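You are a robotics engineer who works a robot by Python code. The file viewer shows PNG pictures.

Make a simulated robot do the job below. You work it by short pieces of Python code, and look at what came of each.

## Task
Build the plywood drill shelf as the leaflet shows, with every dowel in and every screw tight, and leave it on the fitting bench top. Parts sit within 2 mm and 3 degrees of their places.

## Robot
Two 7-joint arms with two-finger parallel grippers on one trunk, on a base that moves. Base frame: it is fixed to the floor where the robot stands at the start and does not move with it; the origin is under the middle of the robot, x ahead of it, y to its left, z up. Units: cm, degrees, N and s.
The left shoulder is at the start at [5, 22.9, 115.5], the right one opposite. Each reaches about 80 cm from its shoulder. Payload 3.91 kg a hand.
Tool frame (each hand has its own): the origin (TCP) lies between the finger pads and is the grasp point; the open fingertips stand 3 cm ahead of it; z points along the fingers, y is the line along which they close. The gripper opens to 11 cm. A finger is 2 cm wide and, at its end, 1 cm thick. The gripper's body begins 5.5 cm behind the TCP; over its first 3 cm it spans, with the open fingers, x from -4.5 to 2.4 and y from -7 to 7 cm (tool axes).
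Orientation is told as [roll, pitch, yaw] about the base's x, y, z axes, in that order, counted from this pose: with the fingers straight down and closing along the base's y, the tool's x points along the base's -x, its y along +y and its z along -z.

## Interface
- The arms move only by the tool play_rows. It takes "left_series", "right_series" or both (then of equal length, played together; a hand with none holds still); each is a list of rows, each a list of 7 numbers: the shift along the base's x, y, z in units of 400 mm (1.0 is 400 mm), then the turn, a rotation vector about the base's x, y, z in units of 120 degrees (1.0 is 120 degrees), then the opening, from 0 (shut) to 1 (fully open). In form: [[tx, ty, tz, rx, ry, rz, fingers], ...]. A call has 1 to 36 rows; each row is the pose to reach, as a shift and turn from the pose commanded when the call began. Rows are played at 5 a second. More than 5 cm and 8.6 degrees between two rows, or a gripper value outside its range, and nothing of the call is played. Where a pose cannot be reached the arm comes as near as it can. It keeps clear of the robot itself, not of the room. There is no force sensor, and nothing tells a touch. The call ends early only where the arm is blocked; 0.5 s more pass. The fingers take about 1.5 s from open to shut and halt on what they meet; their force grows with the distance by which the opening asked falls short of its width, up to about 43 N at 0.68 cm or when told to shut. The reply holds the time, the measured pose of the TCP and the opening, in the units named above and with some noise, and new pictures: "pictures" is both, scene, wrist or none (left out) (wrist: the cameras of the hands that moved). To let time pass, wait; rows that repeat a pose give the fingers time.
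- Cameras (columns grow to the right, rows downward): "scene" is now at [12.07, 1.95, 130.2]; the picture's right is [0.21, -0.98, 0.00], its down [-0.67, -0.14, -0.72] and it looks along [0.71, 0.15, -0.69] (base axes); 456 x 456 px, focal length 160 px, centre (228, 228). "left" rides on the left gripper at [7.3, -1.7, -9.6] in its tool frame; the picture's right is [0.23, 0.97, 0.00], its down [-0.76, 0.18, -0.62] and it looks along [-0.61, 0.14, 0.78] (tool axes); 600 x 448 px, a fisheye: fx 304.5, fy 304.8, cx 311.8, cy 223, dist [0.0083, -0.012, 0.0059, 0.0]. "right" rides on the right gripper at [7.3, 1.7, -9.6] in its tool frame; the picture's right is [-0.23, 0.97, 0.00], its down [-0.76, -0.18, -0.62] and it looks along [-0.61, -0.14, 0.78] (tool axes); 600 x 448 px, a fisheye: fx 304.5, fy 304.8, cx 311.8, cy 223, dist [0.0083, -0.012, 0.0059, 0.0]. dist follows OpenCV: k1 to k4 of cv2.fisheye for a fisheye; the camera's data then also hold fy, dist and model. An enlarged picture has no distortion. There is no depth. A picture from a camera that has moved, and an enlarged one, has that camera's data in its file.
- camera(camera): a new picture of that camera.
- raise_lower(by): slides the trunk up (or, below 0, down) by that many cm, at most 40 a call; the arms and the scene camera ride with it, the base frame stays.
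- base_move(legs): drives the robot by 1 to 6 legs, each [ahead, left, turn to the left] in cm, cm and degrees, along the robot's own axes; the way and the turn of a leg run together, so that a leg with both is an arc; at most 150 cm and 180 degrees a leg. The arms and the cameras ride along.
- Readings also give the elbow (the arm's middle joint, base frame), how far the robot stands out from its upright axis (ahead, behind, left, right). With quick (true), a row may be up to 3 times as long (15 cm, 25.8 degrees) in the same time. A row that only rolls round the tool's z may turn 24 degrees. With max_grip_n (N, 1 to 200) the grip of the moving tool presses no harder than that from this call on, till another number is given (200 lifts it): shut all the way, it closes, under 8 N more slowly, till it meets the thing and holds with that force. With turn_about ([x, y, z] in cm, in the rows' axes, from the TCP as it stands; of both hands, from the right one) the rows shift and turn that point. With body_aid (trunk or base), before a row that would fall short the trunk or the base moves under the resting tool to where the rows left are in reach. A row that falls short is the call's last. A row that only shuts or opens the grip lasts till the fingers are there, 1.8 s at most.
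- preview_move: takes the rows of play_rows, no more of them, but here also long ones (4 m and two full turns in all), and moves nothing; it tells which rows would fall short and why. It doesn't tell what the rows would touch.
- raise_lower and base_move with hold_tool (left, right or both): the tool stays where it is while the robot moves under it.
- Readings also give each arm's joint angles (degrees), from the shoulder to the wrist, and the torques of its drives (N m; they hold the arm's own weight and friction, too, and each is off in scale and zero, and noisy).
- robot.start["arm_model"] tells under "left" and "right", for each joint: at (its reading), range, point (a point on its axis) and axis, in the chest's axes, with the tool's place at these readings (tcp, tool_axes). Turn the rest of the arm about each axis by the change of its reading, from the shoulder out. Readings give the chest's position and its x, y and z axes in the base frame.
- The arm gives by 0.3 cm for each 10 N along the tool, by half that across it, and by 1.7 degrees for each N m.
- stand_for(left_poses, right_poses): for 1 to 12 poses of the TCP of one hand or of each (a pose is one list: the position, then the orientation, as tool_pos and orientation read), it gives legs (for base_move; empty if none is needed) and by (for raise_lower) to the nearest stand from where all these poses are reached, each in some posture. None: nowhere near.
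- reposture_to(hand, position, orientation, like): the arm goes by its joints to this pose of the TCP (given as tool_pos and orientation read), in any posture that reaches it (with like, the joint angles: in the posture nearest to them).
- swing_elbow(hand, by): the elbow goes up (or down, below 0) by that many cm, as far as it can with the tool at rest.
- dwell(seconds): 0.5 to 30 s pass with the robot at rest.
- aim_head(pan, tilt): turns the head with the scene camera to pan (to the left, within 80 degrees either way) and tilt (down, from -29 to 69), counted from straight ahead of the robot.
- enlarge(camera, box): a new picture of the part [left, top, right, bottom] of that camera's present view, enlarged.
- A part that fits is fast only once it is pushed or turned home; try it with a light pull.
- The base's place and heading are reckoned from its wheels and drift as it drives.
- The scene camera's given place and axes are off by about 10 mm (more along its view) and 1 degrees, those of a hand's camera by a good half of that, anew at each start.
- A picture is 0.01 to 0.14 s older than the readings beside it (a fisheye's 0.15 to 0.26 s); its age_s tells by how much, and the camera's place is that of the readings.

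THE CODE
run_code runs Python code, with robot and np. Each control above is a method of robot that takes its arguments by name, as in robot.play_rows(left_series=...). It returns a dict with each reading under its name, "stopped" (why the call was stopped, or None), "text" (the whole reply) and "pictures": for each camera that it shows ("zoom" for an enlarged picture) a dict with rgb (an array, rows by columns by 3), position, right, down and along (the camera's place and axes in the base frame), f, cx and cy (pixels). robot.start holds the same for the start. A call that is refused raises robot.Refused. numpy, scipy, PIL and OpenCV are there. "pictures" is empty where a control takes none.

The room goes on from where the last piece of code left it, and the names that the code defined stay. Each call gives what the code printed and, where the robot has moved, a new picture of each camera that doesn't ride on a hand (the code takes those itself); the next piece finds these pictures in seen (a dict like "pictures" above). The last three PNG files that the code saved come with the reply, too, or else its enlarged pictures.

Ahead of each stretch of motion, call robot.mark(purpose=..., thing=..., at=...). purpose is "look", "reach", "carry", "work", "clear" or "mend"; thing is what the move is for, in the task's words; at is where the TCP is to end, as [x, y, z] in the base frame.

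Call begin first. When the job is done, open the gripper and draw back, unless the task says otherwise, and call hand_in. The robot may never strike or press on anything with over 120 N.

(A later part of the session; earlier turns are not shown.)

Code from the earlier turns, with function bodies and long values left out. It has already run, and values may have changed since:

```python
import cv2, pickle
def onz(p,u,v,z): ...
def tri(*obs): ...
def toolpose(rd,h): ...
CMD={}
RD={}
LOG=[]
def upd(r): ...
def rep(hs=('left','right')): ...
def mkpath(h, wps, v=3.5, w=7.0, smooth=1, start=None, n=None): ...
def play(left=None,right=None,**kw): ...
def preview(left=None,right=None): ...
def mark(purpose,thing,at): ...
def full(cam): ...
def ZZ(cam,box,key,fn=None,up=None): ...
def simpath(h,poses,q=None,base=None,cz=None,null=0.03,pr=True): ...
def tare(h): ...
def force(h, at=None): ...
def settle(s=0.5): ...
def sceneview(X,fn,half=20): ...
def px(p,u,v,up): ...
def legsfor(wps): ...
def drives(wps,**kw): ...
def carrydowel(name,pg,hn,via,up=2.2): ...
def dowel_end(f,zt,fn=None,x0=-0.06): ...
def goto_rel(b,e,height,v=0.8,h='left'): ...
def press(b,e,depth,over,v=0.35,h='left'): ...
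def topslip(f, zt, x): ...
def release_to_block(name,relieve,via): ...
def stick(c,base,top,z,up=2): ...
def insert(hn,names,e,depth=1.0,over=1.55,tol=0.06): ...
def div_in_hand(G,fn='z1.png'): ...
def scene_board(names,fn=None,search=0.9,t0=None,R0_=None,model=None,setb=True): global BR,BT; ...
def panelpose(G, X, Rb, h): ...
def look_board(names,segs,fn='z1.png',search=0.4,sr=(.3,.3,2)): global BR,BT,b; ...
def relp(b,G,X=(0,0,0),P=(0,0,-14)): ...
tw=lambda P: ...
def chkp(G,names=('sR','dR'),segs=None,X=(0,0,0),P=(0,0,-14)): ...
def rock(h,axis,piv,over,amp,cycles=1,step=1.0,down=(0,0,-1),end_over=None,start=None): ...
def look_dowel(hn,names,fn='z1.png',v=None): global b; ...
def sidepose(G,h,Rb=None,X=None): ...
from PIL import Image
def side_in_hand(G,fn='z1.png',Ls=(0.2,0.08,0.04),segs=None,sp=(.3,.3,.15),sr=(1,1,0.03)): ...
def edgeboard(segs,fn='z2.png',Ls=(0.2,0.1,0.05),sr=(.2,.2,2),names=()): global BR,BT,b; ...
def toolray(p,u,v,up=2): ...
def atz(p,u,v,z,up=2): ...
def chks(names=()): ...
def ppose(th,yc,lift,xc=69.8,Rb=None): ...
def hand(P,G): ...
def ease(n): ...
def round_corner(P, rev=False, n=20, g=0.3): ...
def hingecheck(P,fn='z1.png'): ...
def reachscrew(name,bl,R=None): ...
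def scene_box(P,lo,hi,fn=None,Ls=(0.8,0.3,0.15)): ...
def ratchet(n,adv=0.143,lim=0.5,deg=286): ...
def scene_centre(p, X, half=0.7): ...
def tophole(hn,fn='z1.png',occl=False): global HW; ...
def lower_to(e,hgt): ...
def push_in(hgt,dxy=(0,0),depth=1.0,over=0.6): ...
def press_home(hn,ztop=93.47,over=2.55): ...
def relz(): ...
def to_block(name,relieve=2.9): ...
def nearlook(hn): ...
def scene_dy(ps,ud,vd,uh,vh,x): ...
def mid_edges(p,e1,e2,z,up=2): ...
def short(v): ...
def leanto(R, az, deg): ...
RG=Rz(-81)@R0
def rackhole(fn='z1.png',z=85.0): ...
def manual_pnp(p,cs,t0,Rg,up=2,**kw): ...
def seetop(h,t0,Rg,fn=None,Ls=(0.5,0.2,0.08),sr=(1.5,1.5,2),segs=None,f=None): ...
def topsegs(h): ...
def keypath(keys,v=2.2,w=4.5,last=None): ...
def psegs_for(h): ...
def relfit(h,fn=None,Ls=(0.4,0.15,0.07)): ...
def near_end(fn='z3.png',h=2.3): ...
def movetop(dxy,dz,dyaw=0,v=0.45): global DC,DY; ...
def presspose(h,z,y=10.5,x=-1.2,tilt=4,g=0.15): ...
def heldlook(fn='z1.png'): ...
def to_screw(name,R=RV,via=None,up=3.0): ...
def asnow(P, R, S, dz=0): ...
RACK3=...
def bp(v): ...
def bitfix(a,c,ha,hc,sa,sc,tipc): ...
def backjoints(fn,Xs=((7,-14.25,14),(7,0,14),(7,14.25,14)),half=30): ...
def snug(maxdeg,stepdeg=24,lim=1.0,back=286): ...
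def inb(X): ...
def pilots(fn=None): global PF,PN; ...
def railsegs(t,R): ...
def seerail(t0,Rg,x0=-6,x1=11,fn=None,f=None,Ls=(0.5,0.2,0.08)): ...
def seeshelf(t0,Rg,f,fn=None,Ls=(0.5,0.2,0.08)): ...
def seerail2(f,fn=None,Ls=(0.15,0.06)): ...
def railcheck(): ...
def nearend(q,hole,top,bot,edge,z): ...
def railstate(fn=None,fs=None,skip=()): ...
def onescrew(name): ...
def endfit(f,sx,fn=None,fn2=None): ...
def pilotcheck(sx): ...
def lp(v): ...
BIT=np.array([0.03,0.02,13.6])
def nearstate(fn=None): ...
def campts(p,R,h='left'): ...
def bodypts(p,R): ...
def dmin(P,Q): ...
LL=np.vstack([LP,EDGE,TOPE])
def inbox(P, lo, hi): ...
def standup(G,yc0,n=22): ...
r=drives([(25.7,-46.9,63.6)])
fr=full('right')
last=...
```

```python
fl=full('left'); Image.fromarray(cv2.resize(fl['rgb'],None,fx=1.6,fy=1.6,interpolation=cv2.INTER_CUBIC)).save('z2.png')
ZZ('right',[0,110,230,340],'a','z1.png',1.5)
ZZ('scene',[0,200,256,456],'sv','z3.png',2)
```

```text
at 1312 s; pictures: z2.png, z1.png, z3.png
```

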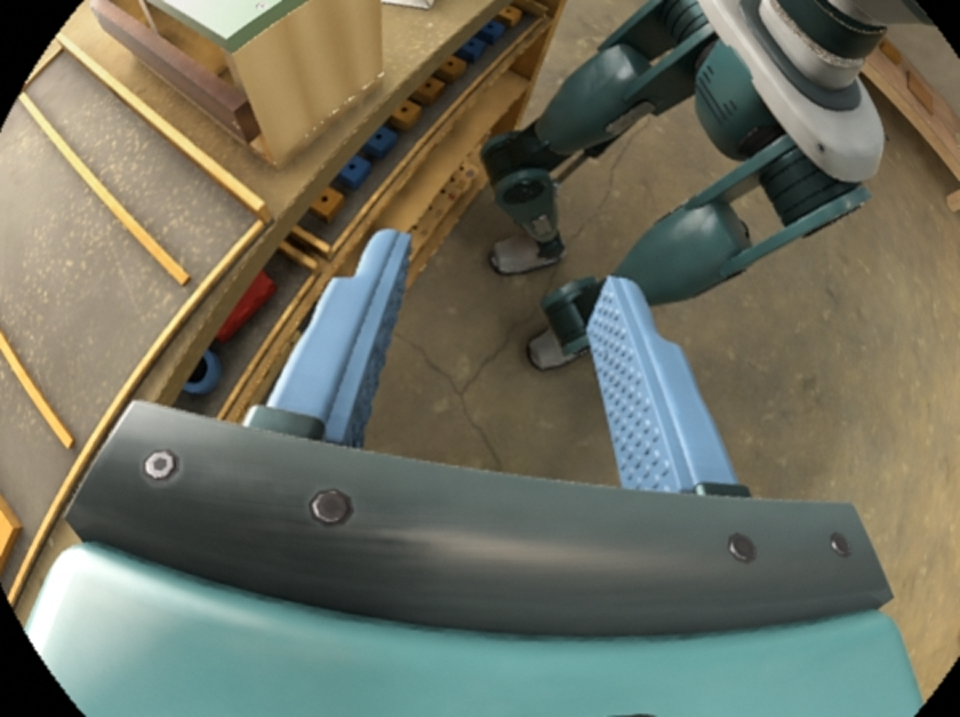

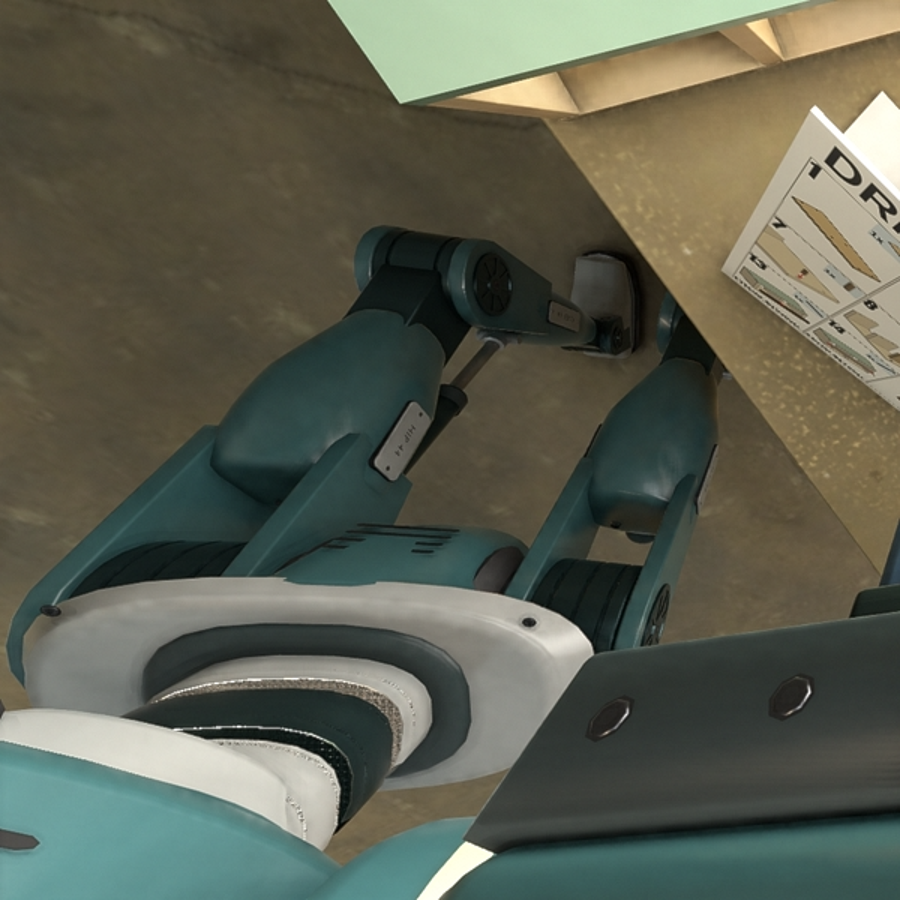

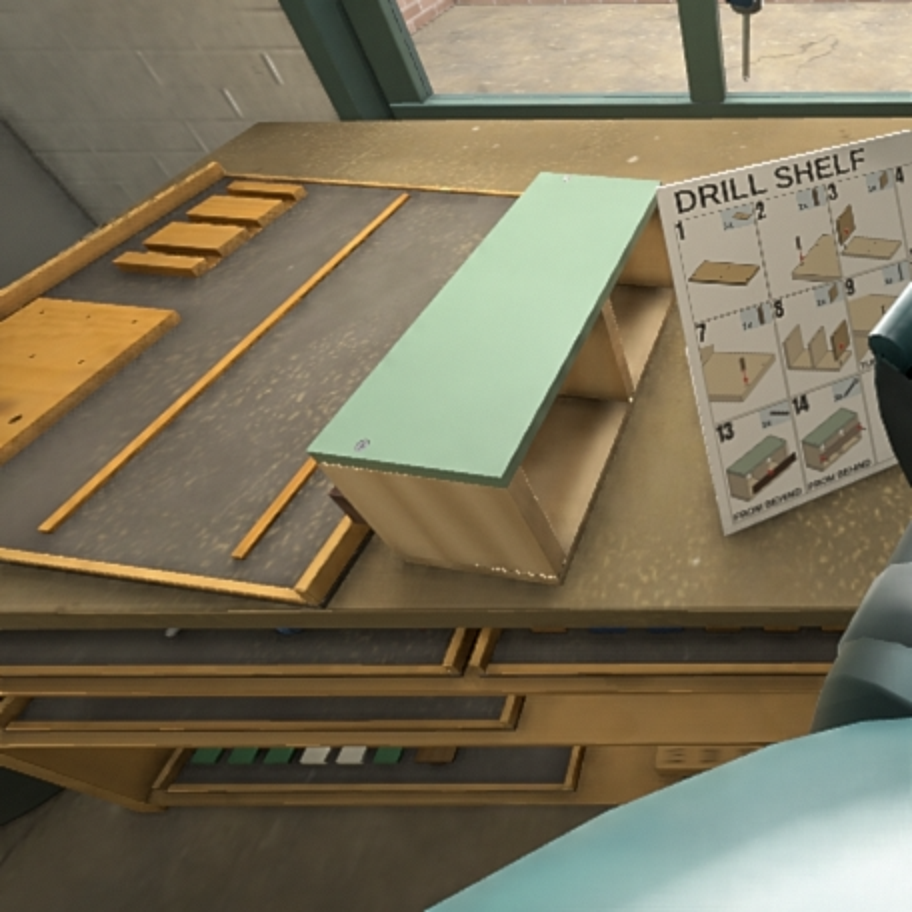

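```python
pr=ZZ('right',[380,110,490,230],'a','z1.png',1.5)
ps=sceneview(np.array([107.3,-53.3,97.5]),'z2.png',half=14)
print(RG.round(3), BIT)
```

```text
[[-0.156  0.988  0.   ]
 [ 0.988  0.156  0.   ]
 [ 0.     0.    -1.   ]] [ 0.03  0.02 13.6 ]
at 1312 s; pictures: z1.png, z2.png
```

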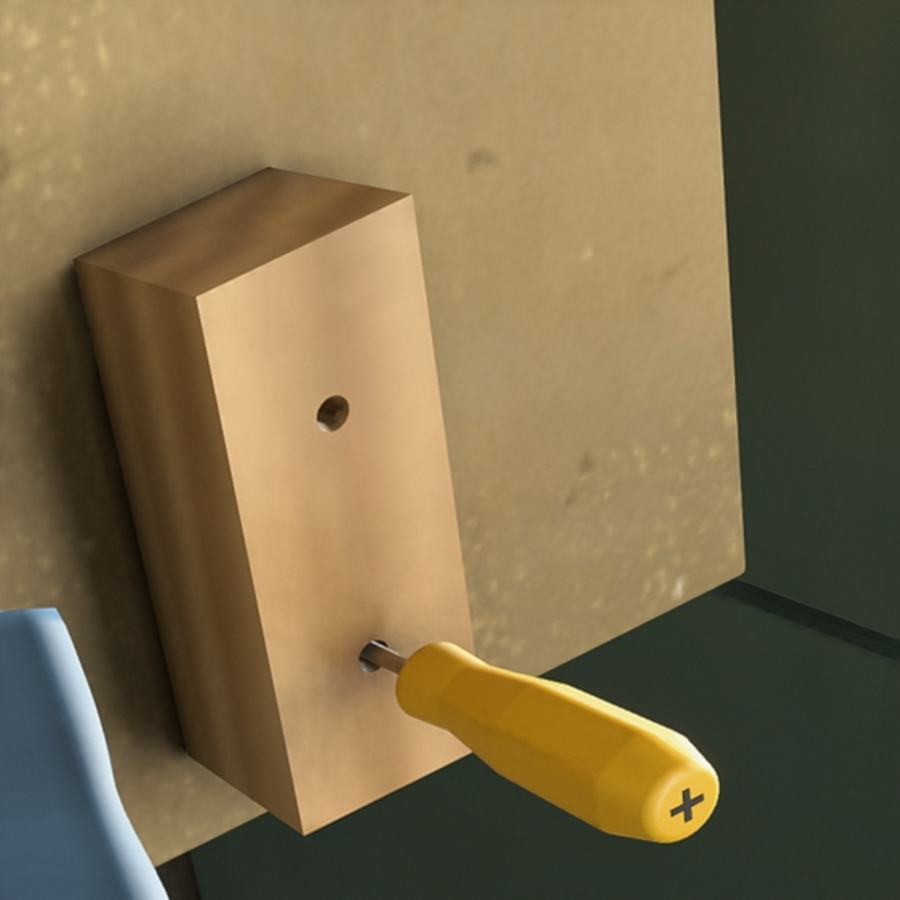

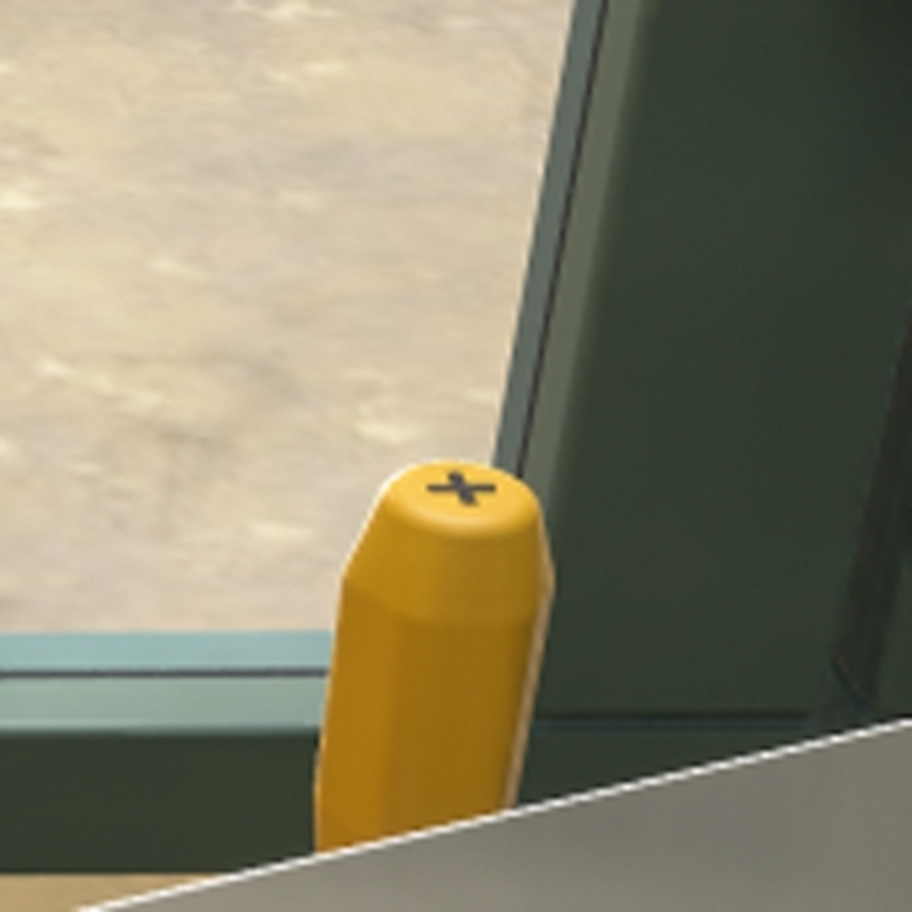

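```python
Y,res=tri(px(pr,686,804,1.5),px(ps,461,489,2)); print('yellow top',Y.round(2),res)
H=onz(*px(pr,333,413,1.5),85); H2=onz(*px(pr,374,656,1.5),85); print('hole',H.round(2),H2.round(2),np.linalg.norm(H-H2).round(2))
# leaflet top edge now
ps2=ZZ('scene',[170,215,310,275],'sv'); 
HR1=dict(p=pr,uv=(333,413))
hov=np.array([H[0],H[1],101.7])-np.r_[(RG@BIT)[:2],0]
PR=mkpath('right',[(np.array([90,-38,117.5]),leanto(RG,0,14),0),(hov+[-1.5,0.6,5],leanto(RG,0,3),0),(hov,RG,0,1.5)],v=3.5,smooth=2)
print(len(PR),preview(right=PR+[[hov-[0,0,9.5],RG,0]]))
o=simpath('right',[x[:2] for x in PR]+[(hov-[0,0,9.5],RG)],pr=False)
for (p,R,_),(q,e,a,el) in zip(PR+[[hov-[0,0,9.5],RG,0]],o):
    wr=p-19*R[:,2]; arm=np.linspace(el,wr,20)
    print(p.round(1),q.round(0),round(e,2),el.round(0),'tip-leaf %.1f arm-leaf %.1f body %.1f yellow %.1f'%(dmin(np.array([p+R@BIT*s for s in(0,.5,1)]),LL),dmin(arm,LL),dmin(np.vstack([bodypts(p,R),campts(p,R,'right')]),LL),dmin(np.vstack([bodypts(p,R),campts(p,R,'right')]),Y[None])))
```

```text
yellow top [106.92 -53.08  97.3 ] [0.05, 0.05]
hole [105.21 -44.83  85.  ] [106.54 -53.26  85.  ] 8.53
17 every row is in reach
[ 74.7 -30.2 122.7] [125.  75. -86. 116. -83. 115.   9.] 0.2 [ 77. -58. 125.] tip-leaf 7.3 arm-leaf 23.4 body 22.6 yellow 45.5
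[ 76.7 -31.2 122. ] [124.  77. -86. 115. -85. 115.   3.] 0.32 [ 77. -59. 124.] tip-leaf 7.6 arm-leaf 22.9 body 21.6 yellow 43.5
[ 79.5 -32.7 121. ] [121.  80. -85. 112. -89. 115.  -4.] 0.45 [ 76. -60. 123.] tip-leaf 8.3 arm-leaf 22.2 body 20.3 yellow 40.8
[ 82.4 -34.1 120.1] [117.  83. -82. 108. -92. 115. -12.] 0.51 [ 76. -61. 122.] tip-leaf 9.4 arm-leaf 21.8 body 19.2 yellow 38.2
[ 85.2 -35.6 119.1] [112.  84. -79. 104. -95. 115. -20.] 0.45 [ 76. -62. 121.] tip-leaf 10.7 arm-leaf 21.5 body 18.2 yellow 35.7
[ 88.  -37.  118.1] [106.  85. -74.  99. -98. 115. -28.] 0.24 [ 76. -62. 121.] tip-leaf 12.1 arm-leaf 21.3 body 17.4 yellow 33.3
[ 90.7 -38.3 116.8] [ 100.   86.  -70.   94. -100.  114.  -34.] 0.0 [ 76. -62. 121.] tip-leaf 13.4 arm-leaf 21.1 body 16.4 yellow 30.6
[ 93.2 -39.5 115. ] [  94.   87.  -68.   89. -101.  111.  -40.] 0.0 [ 76. -63. 120.] tip-leaf 14.1 arm-leaf 20.6 body 15.2 yellow 27.7
[ 95.6 -40.6 113.1] [  90.   87.  -66.   83. -101.  108.  -45.] 0.0 [ 76. -63. 120.] tip-leaf 15.2 arm-leaf 20.0 body 14.1 yellow 24.7
[ 98.1 -41.7 111.1] [  86.   86.  -65.   75. -102.  105.  -51.] 0.0 [ 76. -62. 120.] tip-leaf 16.5 arm-leaf 19.1 body 13.4 yellow 21.9
[100.5 -42.8 109.2] [  85.   84.  -66.   67. -102.  103.  -57.] 0.0 [ 76. -61. 120.] tip-leaf 18.0 arm-leaf 18.1 body 13.1 yellow 19.1
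[102.6 -43.8 107.4] [  86.   81.  -69.   58. -102.  101.  -63.] 0.0 [ 77. -60. 119.] tip-leaf 19.0 arm-leaf 17.3 body 13.1 yellow 16.7
[103.9 -44.3 105.8] [  86.   79.  -72.   51. -101.   99.  -67.] 0.0 [ 77. -58. 119.] tip-leaf 19.7 arm-leaf 16.6 body 13.1 yellow 14.9
[104.4 -44.5 104.4] [  86.   78.  -74.   48. -100.   97.  -69.] 0.0 [ 77. -58. 119.] tip-leaf 20.0 arm-leaf 16.1 body 12.9 yellow 13.4
[104.8 -44.7 103.1] [ 86.  77. -76.  44. -98.  96. -71.] 0.0 [ 77. -57. 119.] tip-leaf 20.3 arm-leaf 15.5 body 12.8 yellow 12.0
[105.1 -44.8 102.1] [ 85.  76. -77.  42. -97.  95. -72.] 0.0 [ 77. -57. 119.] tip-leaf 20.6 arm-leaf 15.1 body 12.7 yellow 11.0
[105.2 -44.9 101.7] [ 85.  75. -78.  41. -97.  94. -73.] 0.0 [ 77. -56. 119.] tip-leaf 20.7 arm-leaf 15.0 body 12.8 yellow 10.6
[105.2 -44.9  92.2] [ 70.  73. -79.  37. -87.  81. -74.] 0.0 [ 77. -55. 116.] tip-leaf 23.9 arm-leaf 9.9 body 13.0 yellow 3.9
at 1312 s; pictures: scene, 3665_zoom.png
```

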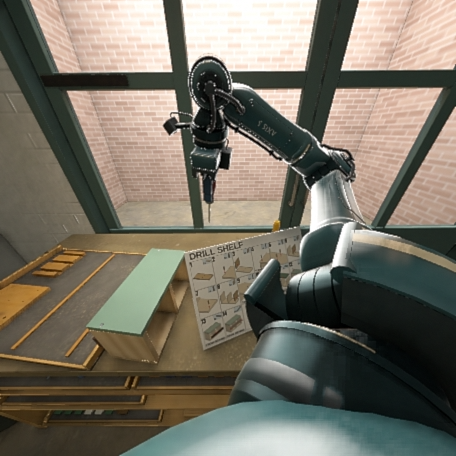

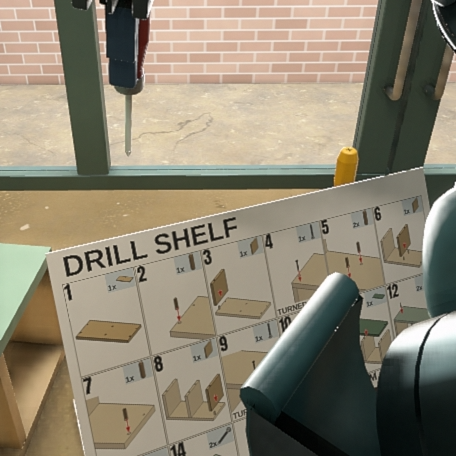

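```python
mark('carry','screwdriver',hov-[0,0,9.5]); r=play(right=PR); settle(); rep(('right',))
pr2=ZZ('right',[266,70,366,170],'a','z1.png',1.5); fr=full('right'); Image.fromarray(fr['rgb']).save('z2.png')
```

```text
t 1316.4 stopped None base [24.4, -44.26, 61.4] chest z 119.25
right [105.12 -44.91 102.03] [0.0, -0.2, -81.0] w 2.67 err [-0.07 -0.05  0.33] [-0.2  -0.03  0.  ] 
    q [105.8, 76.5, -110.1, 43.6, -84.3, 89.4, -71.2] elbow [77.71, -57.03, 121.06]
at 1316 s; pictures: scene, z1.png, z2.png
```

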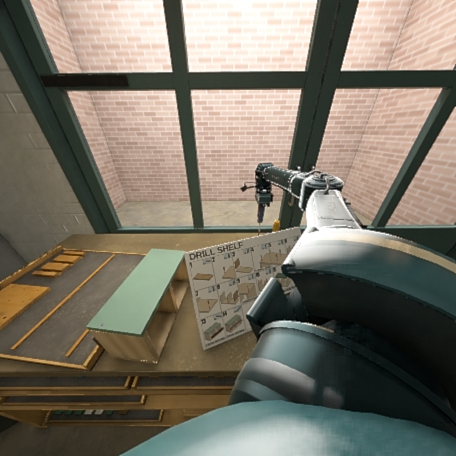

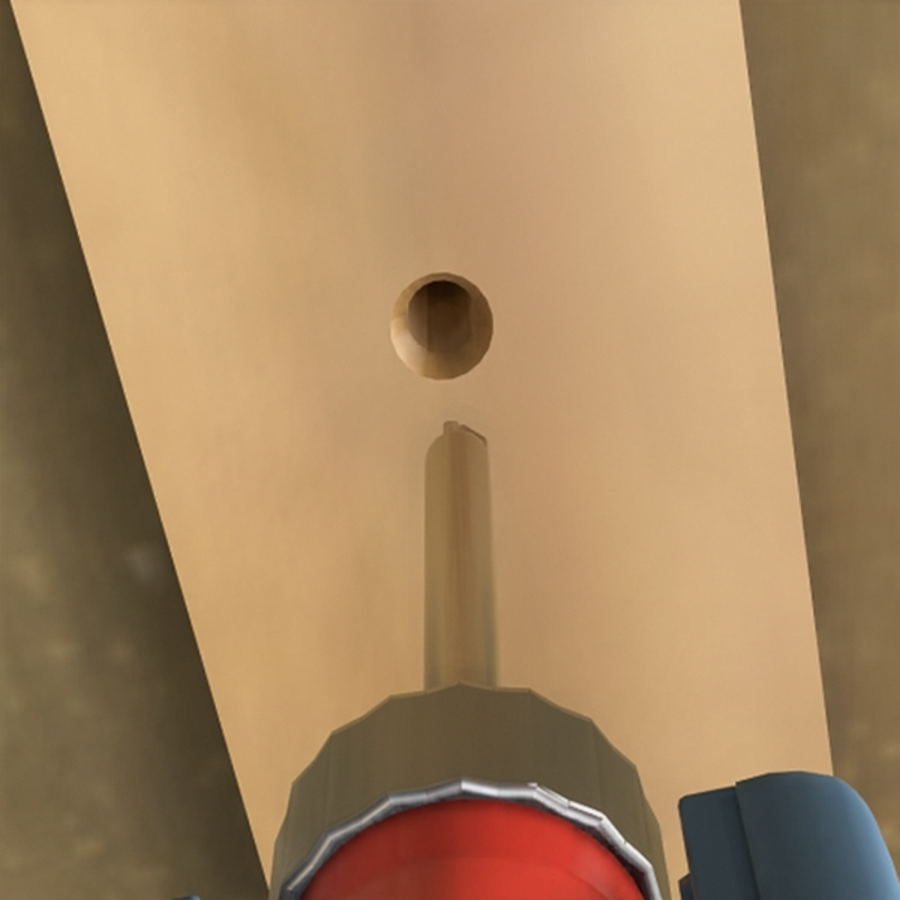

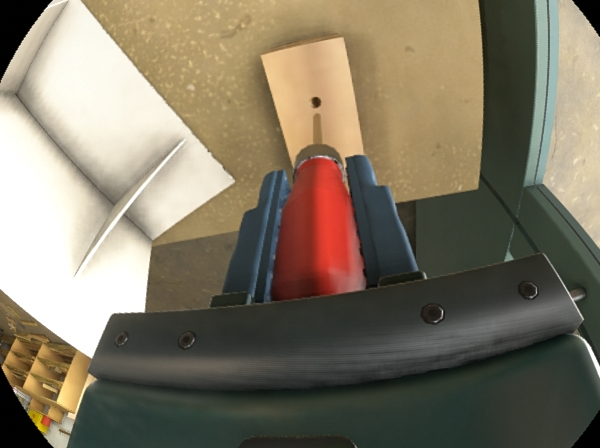

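```python
pm,Rm=toolpose(RD,'right'); tip=pm+Rm@BIT
Hn=onz(*px(pr2,442,326,1.5),85); Tn=onz(*px(pr2,452,424,1.5),tip[2]); Ht,res=tri(px(pr,333,413,1.5),px(pr2,442,326,1.5))
print('hole',Hn.round(2),'tri',Ht.round(2),res,'tip seen',Tn.round(2),'tip model',tip.round(2),'d',(Hn-Tn).round(2))
print('mouth dia',np.linalg.norm(onz(*px(pr2,391,326,1.5),85)-onz(*px(pr2,493,326,1.5),85)).round(2))
```

```text
hole [105.16 -44.83  85.  ] tri [105.17 -44.81  85.06] [0.007, 0.007] tip seen [105.24 -44.75  88.43] tip model [105.14 -44.92  88.43] d [-0.08 -0.08 -3.43]
mouth dia 1.08
at 1316 s; pictures: none, as the robot has not moved
```

```python
tare('right'); pc=CMD['right'][0]+[-0.03,-0.0,0]
r=play(right=mkpath('right',[([pc[0],pc[1],99.0],RG,0,1.2),([pc[0],pc[1],97.3],RG,0,0.6)],smooth=1)); F=force('right',BIT); print(F.round(1),RD['right_tool_pos'])
if not r['stopped'] and F[2]>-6:
    r=play(right=mkpath('right',[([pc[0],pc[1],93.0],RG,0,1.2),([pc[0],pc[1],92.15],RG,0,0.4)],smooth=1)); F=force('right',BIT); print(F.round(1),RD['right_tool_pos'])
rep(('right',)); ZZ('right',[246,70,386,210],'a','z1.png',1.5)
```

```text
[ 0.8 -0.6  0.2] [105.19, -44.82, 97.54]
[ 0.4 -1.8  1.5] [104.99, -44.84, 92.4]
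t 1319.9 stopped None base [24.4, -44.26, 61.4] chest z 119.25
right [104.99 -44.84  92.4 ] [0.0, -0.1, -81.1] w 2.67 err [-0.17  0.02  0.25] [-0.1  -0.02 -0.1 ] 
    q [88.7, 74.4, -110.8, 40.7, -73.3, 75.6, -73.3] elbow [77.98, -55.69, 118.3]
at 1320 s; pictures: scene, z1.png
```

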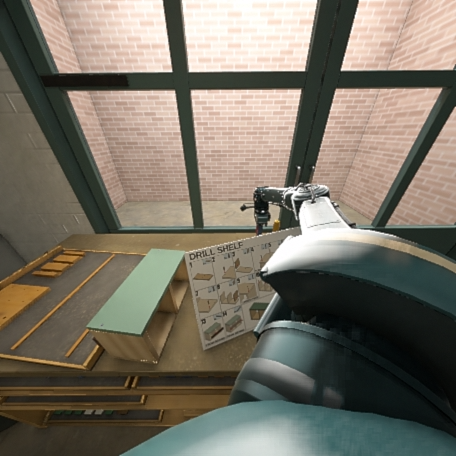

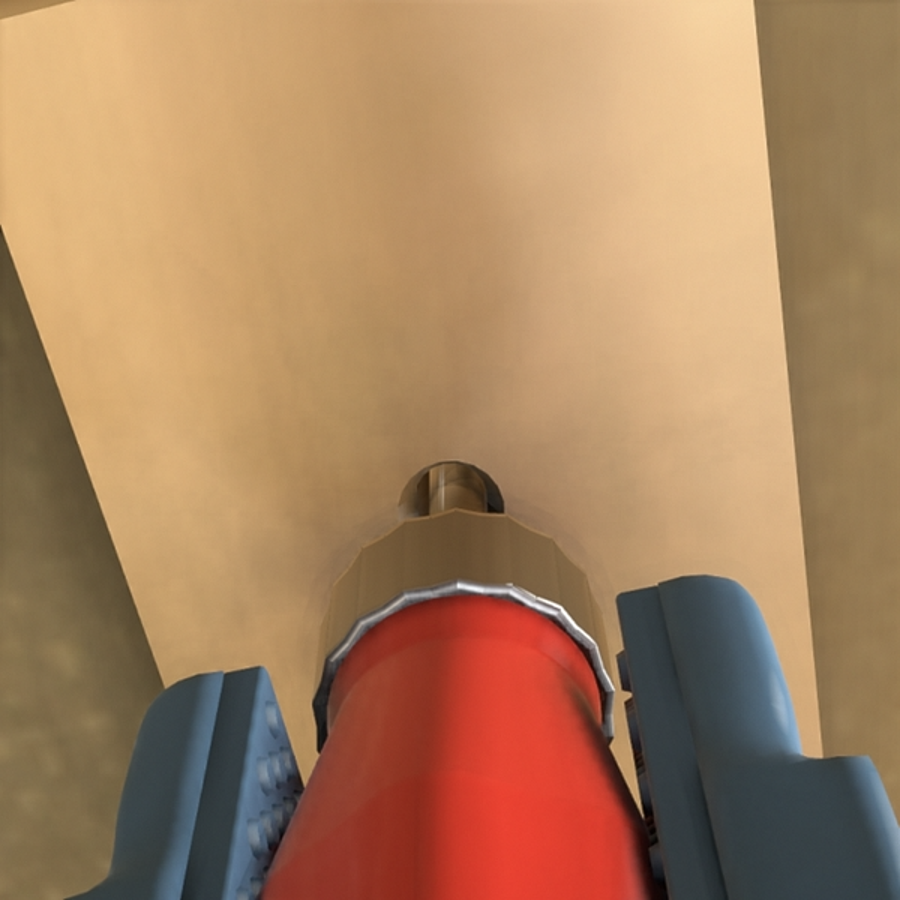

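```python
pc=CMD['right'][0]+[0.08,0,-0.25]
r=play(right=[[pc,RG,0],[pc,RG,0]]); print(force('right',BIT).round(1),RD['right_tool_pos'])
mark('clear','screwdriver',[90,-38,115.5])
r=play(right=[[pc,RG,0.42]]); rep(('right',))
fr=full('right'); Image.fromarray(fr['rgb']).save('z2.png')
```

```text
[ 0.7 -1.7  0.1] [104.92, -44.83, 92.26]
t 1321.1 stopped None base [24.4, -44.26, 61.4] chest z 119.25
right [104.91 -44.82  92.26] [0.0, -0.2, -81.1] w 4.64 err [-0.33  0.04  0.36] [-0.2  -0.03 -0.1 ] 
    q [88.1, 74.2, -110.7, 40.3, -72.9, 75.3, -73.5] elbow [78.0, -55.58, 118.22]
at 1321 s; pictures: scene, z2.png
```

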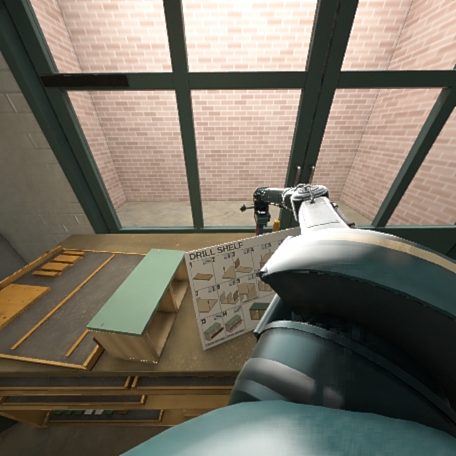

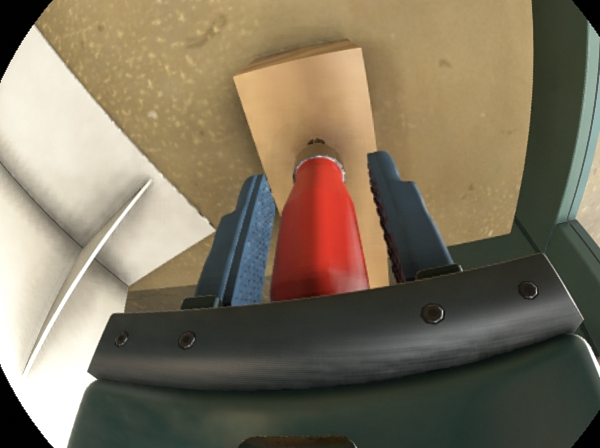

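```python
pe=np.array([76,-33,119.5]); Re=leanto(RG,0,20)
PR=mkpath('right',[(pc+[0,0,11.5],RG,0.42,2.2),(np.array([90,-38,115.5]),leanto(RG,0,14),0.8),(pe,Re,1.0)],v=3.5,smooth=1.5)
PL=mkpath('left',[(None,None,1.0)],n=len(PR))
print([p.round(1).tolist() for p,_,_ in PR[:8]])
tx=preview(left=PL,right=PR); print(tx)
if 'every row' in tx:
    mark('clear','screwdriver',pe); r=play(left=PL,right=PR); settle(); rep()
    fr=full('right'); fl=full('left'); Image.fromarray(np.hstack([fl['rgb'],fr['rgb']])).save('z2.png')
    ZZ('right',[340,80,520,260],'a','z1.png',1.5); ZZ('scene',[70,200,310,380],'sv','z3.png',2)
```

```text
[[105.2, -44.9, 92.6], [105.2, -44.9, 94.5], [105.2, -44.9, 96.6], [105.2, -44.9, 98.6], [105.2, -44.9, 100.7], [105.0, -44.8, 102.8], [103.5, -44.1, 104.7], [101.1, -43.0, 106.7]]
every row is in reach
t 1326.4 stopped None base [24.4, -44.26, 61.4] chest z 119.34
left [ 25.54   2.82 104.93] [0.1, 50.3, 121.4] w 10.82 err [0.   0.05 0.  ] [-0.12  0.   -0.08] 
    q [56.6, 52.6, -45.8, 91.7, 121.8, -101.6, 101.7] elbow [-5.56, -1.71, 109.57]
right [ 76.02 -32.98 119.68] [19.8, -2.9, -81.4] w 10.86 err [0.02 0.02 0.18] [ 0.17 -0.    0.14] 
    q [146.6, 77.3, -114.0, 120.8, -84.2, 115.1, -0.1] elbow [76.13, -59.98, 126.27]
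at 1326 s; pictures: scene, z2.png, z1.png, z3.png
```

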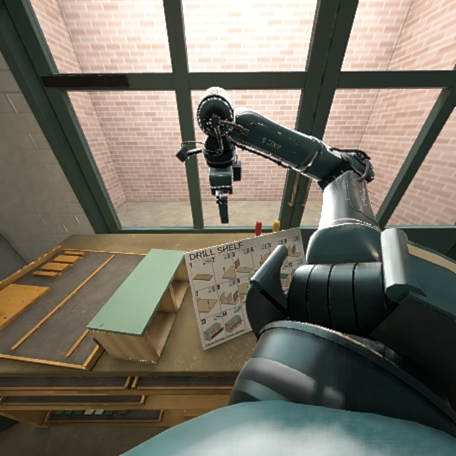

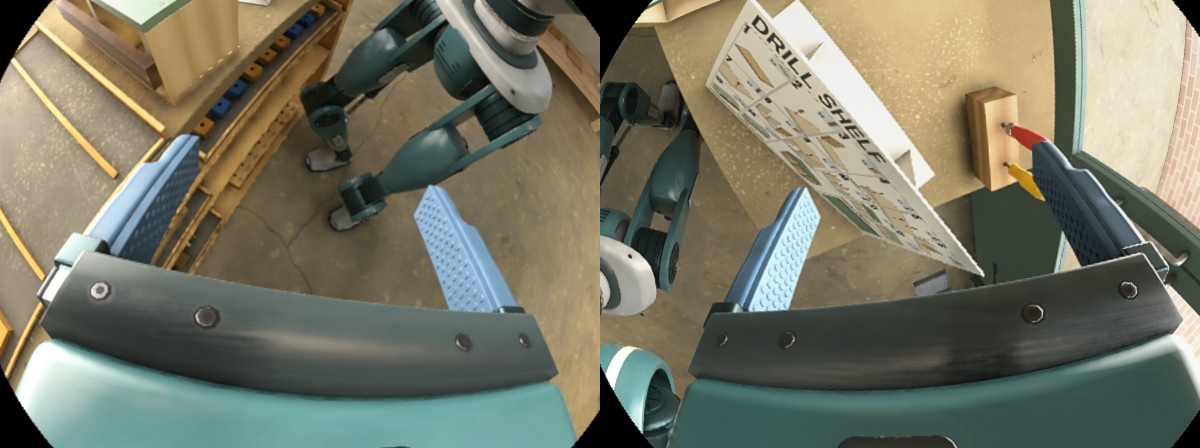

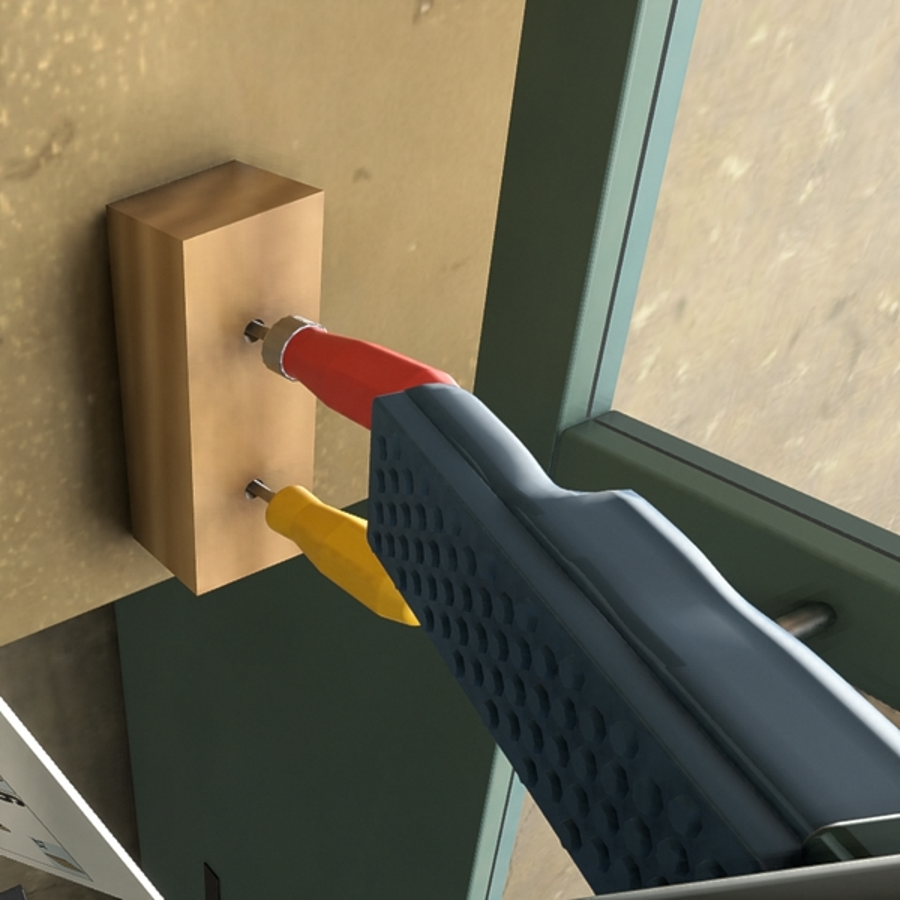

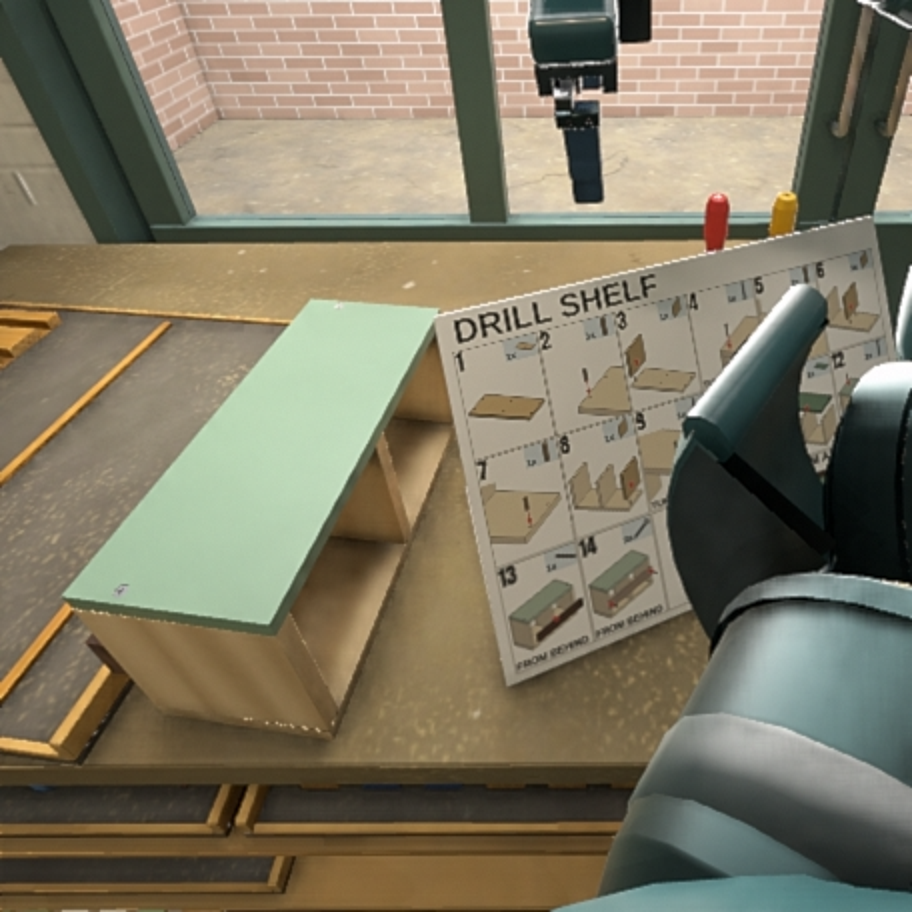

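```python
ZZ('scene',[125,265,195,365],'sv','z1.png',2)
pk_=ZZ('left',[250,40,370,160],'a','z2.png',1.5)
pk2=ZZ('right',[20,70,130,190],'b','z3.png',1.5)
```

```text
at 1326 s; pictures: z1.png, z2.png, z3.png
```

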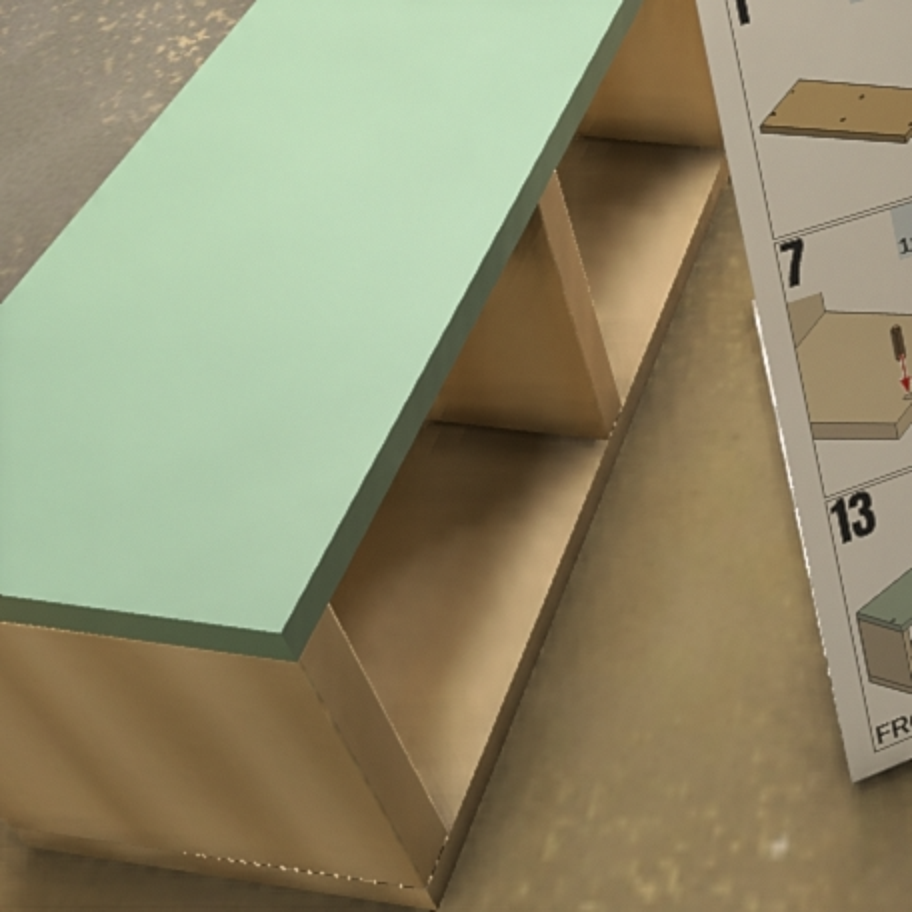

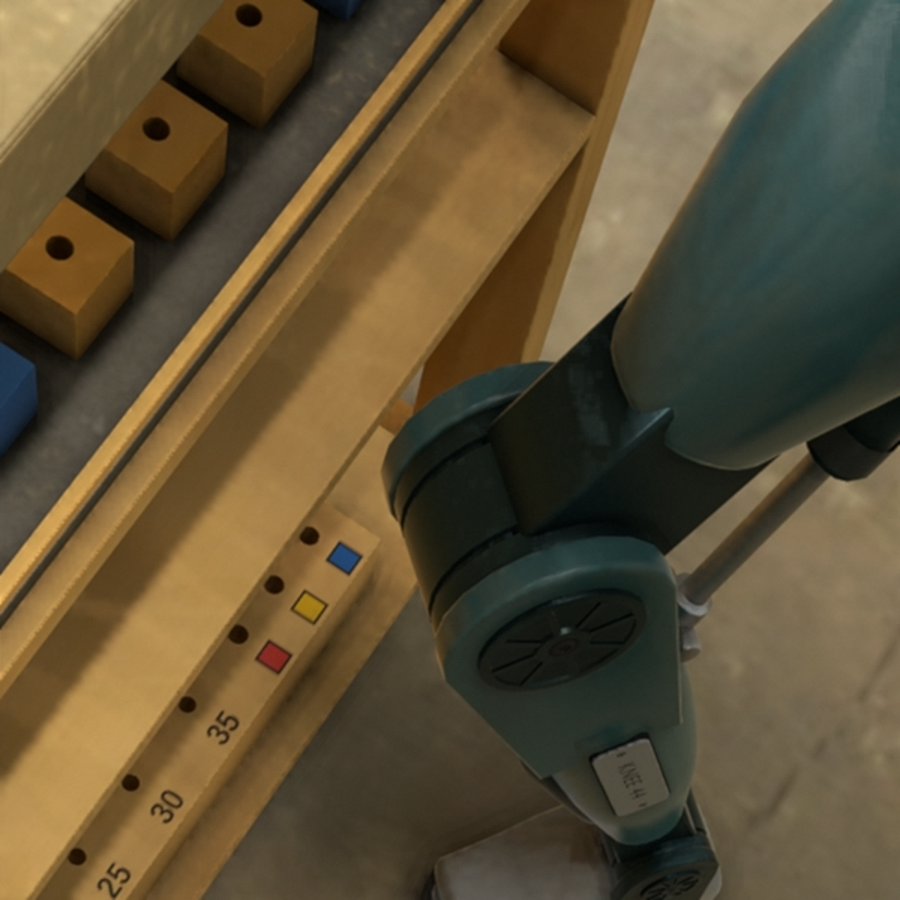

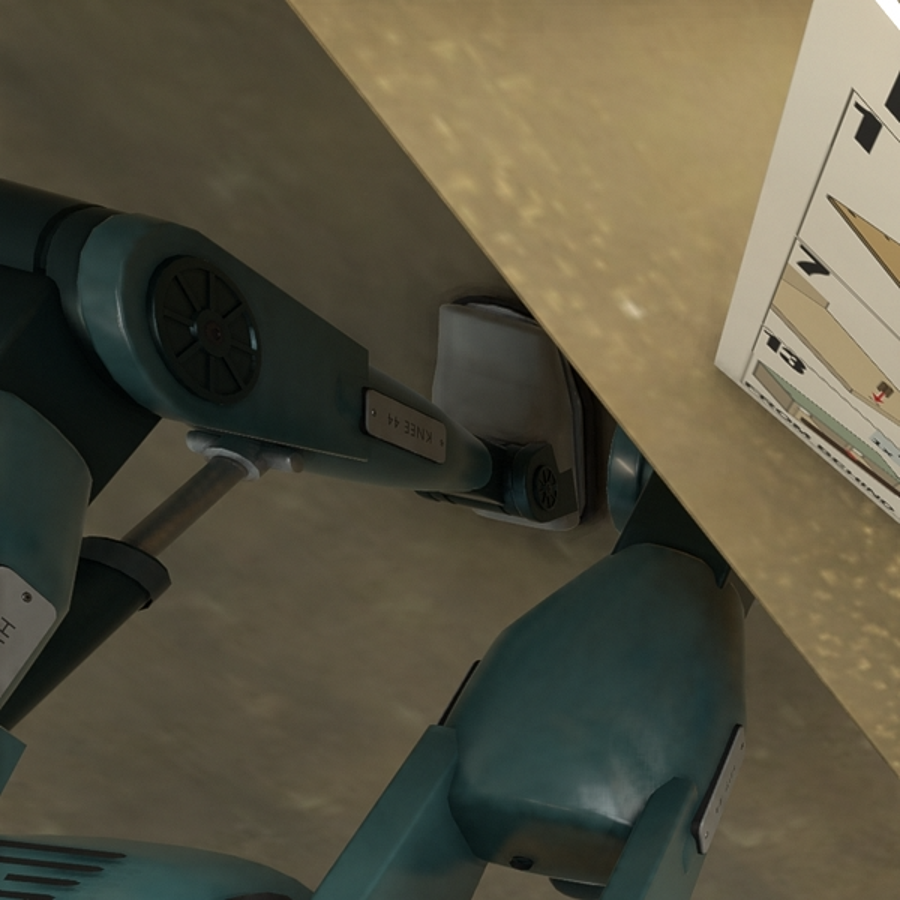

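Request:
hand_in()

```text
Handed in.
```

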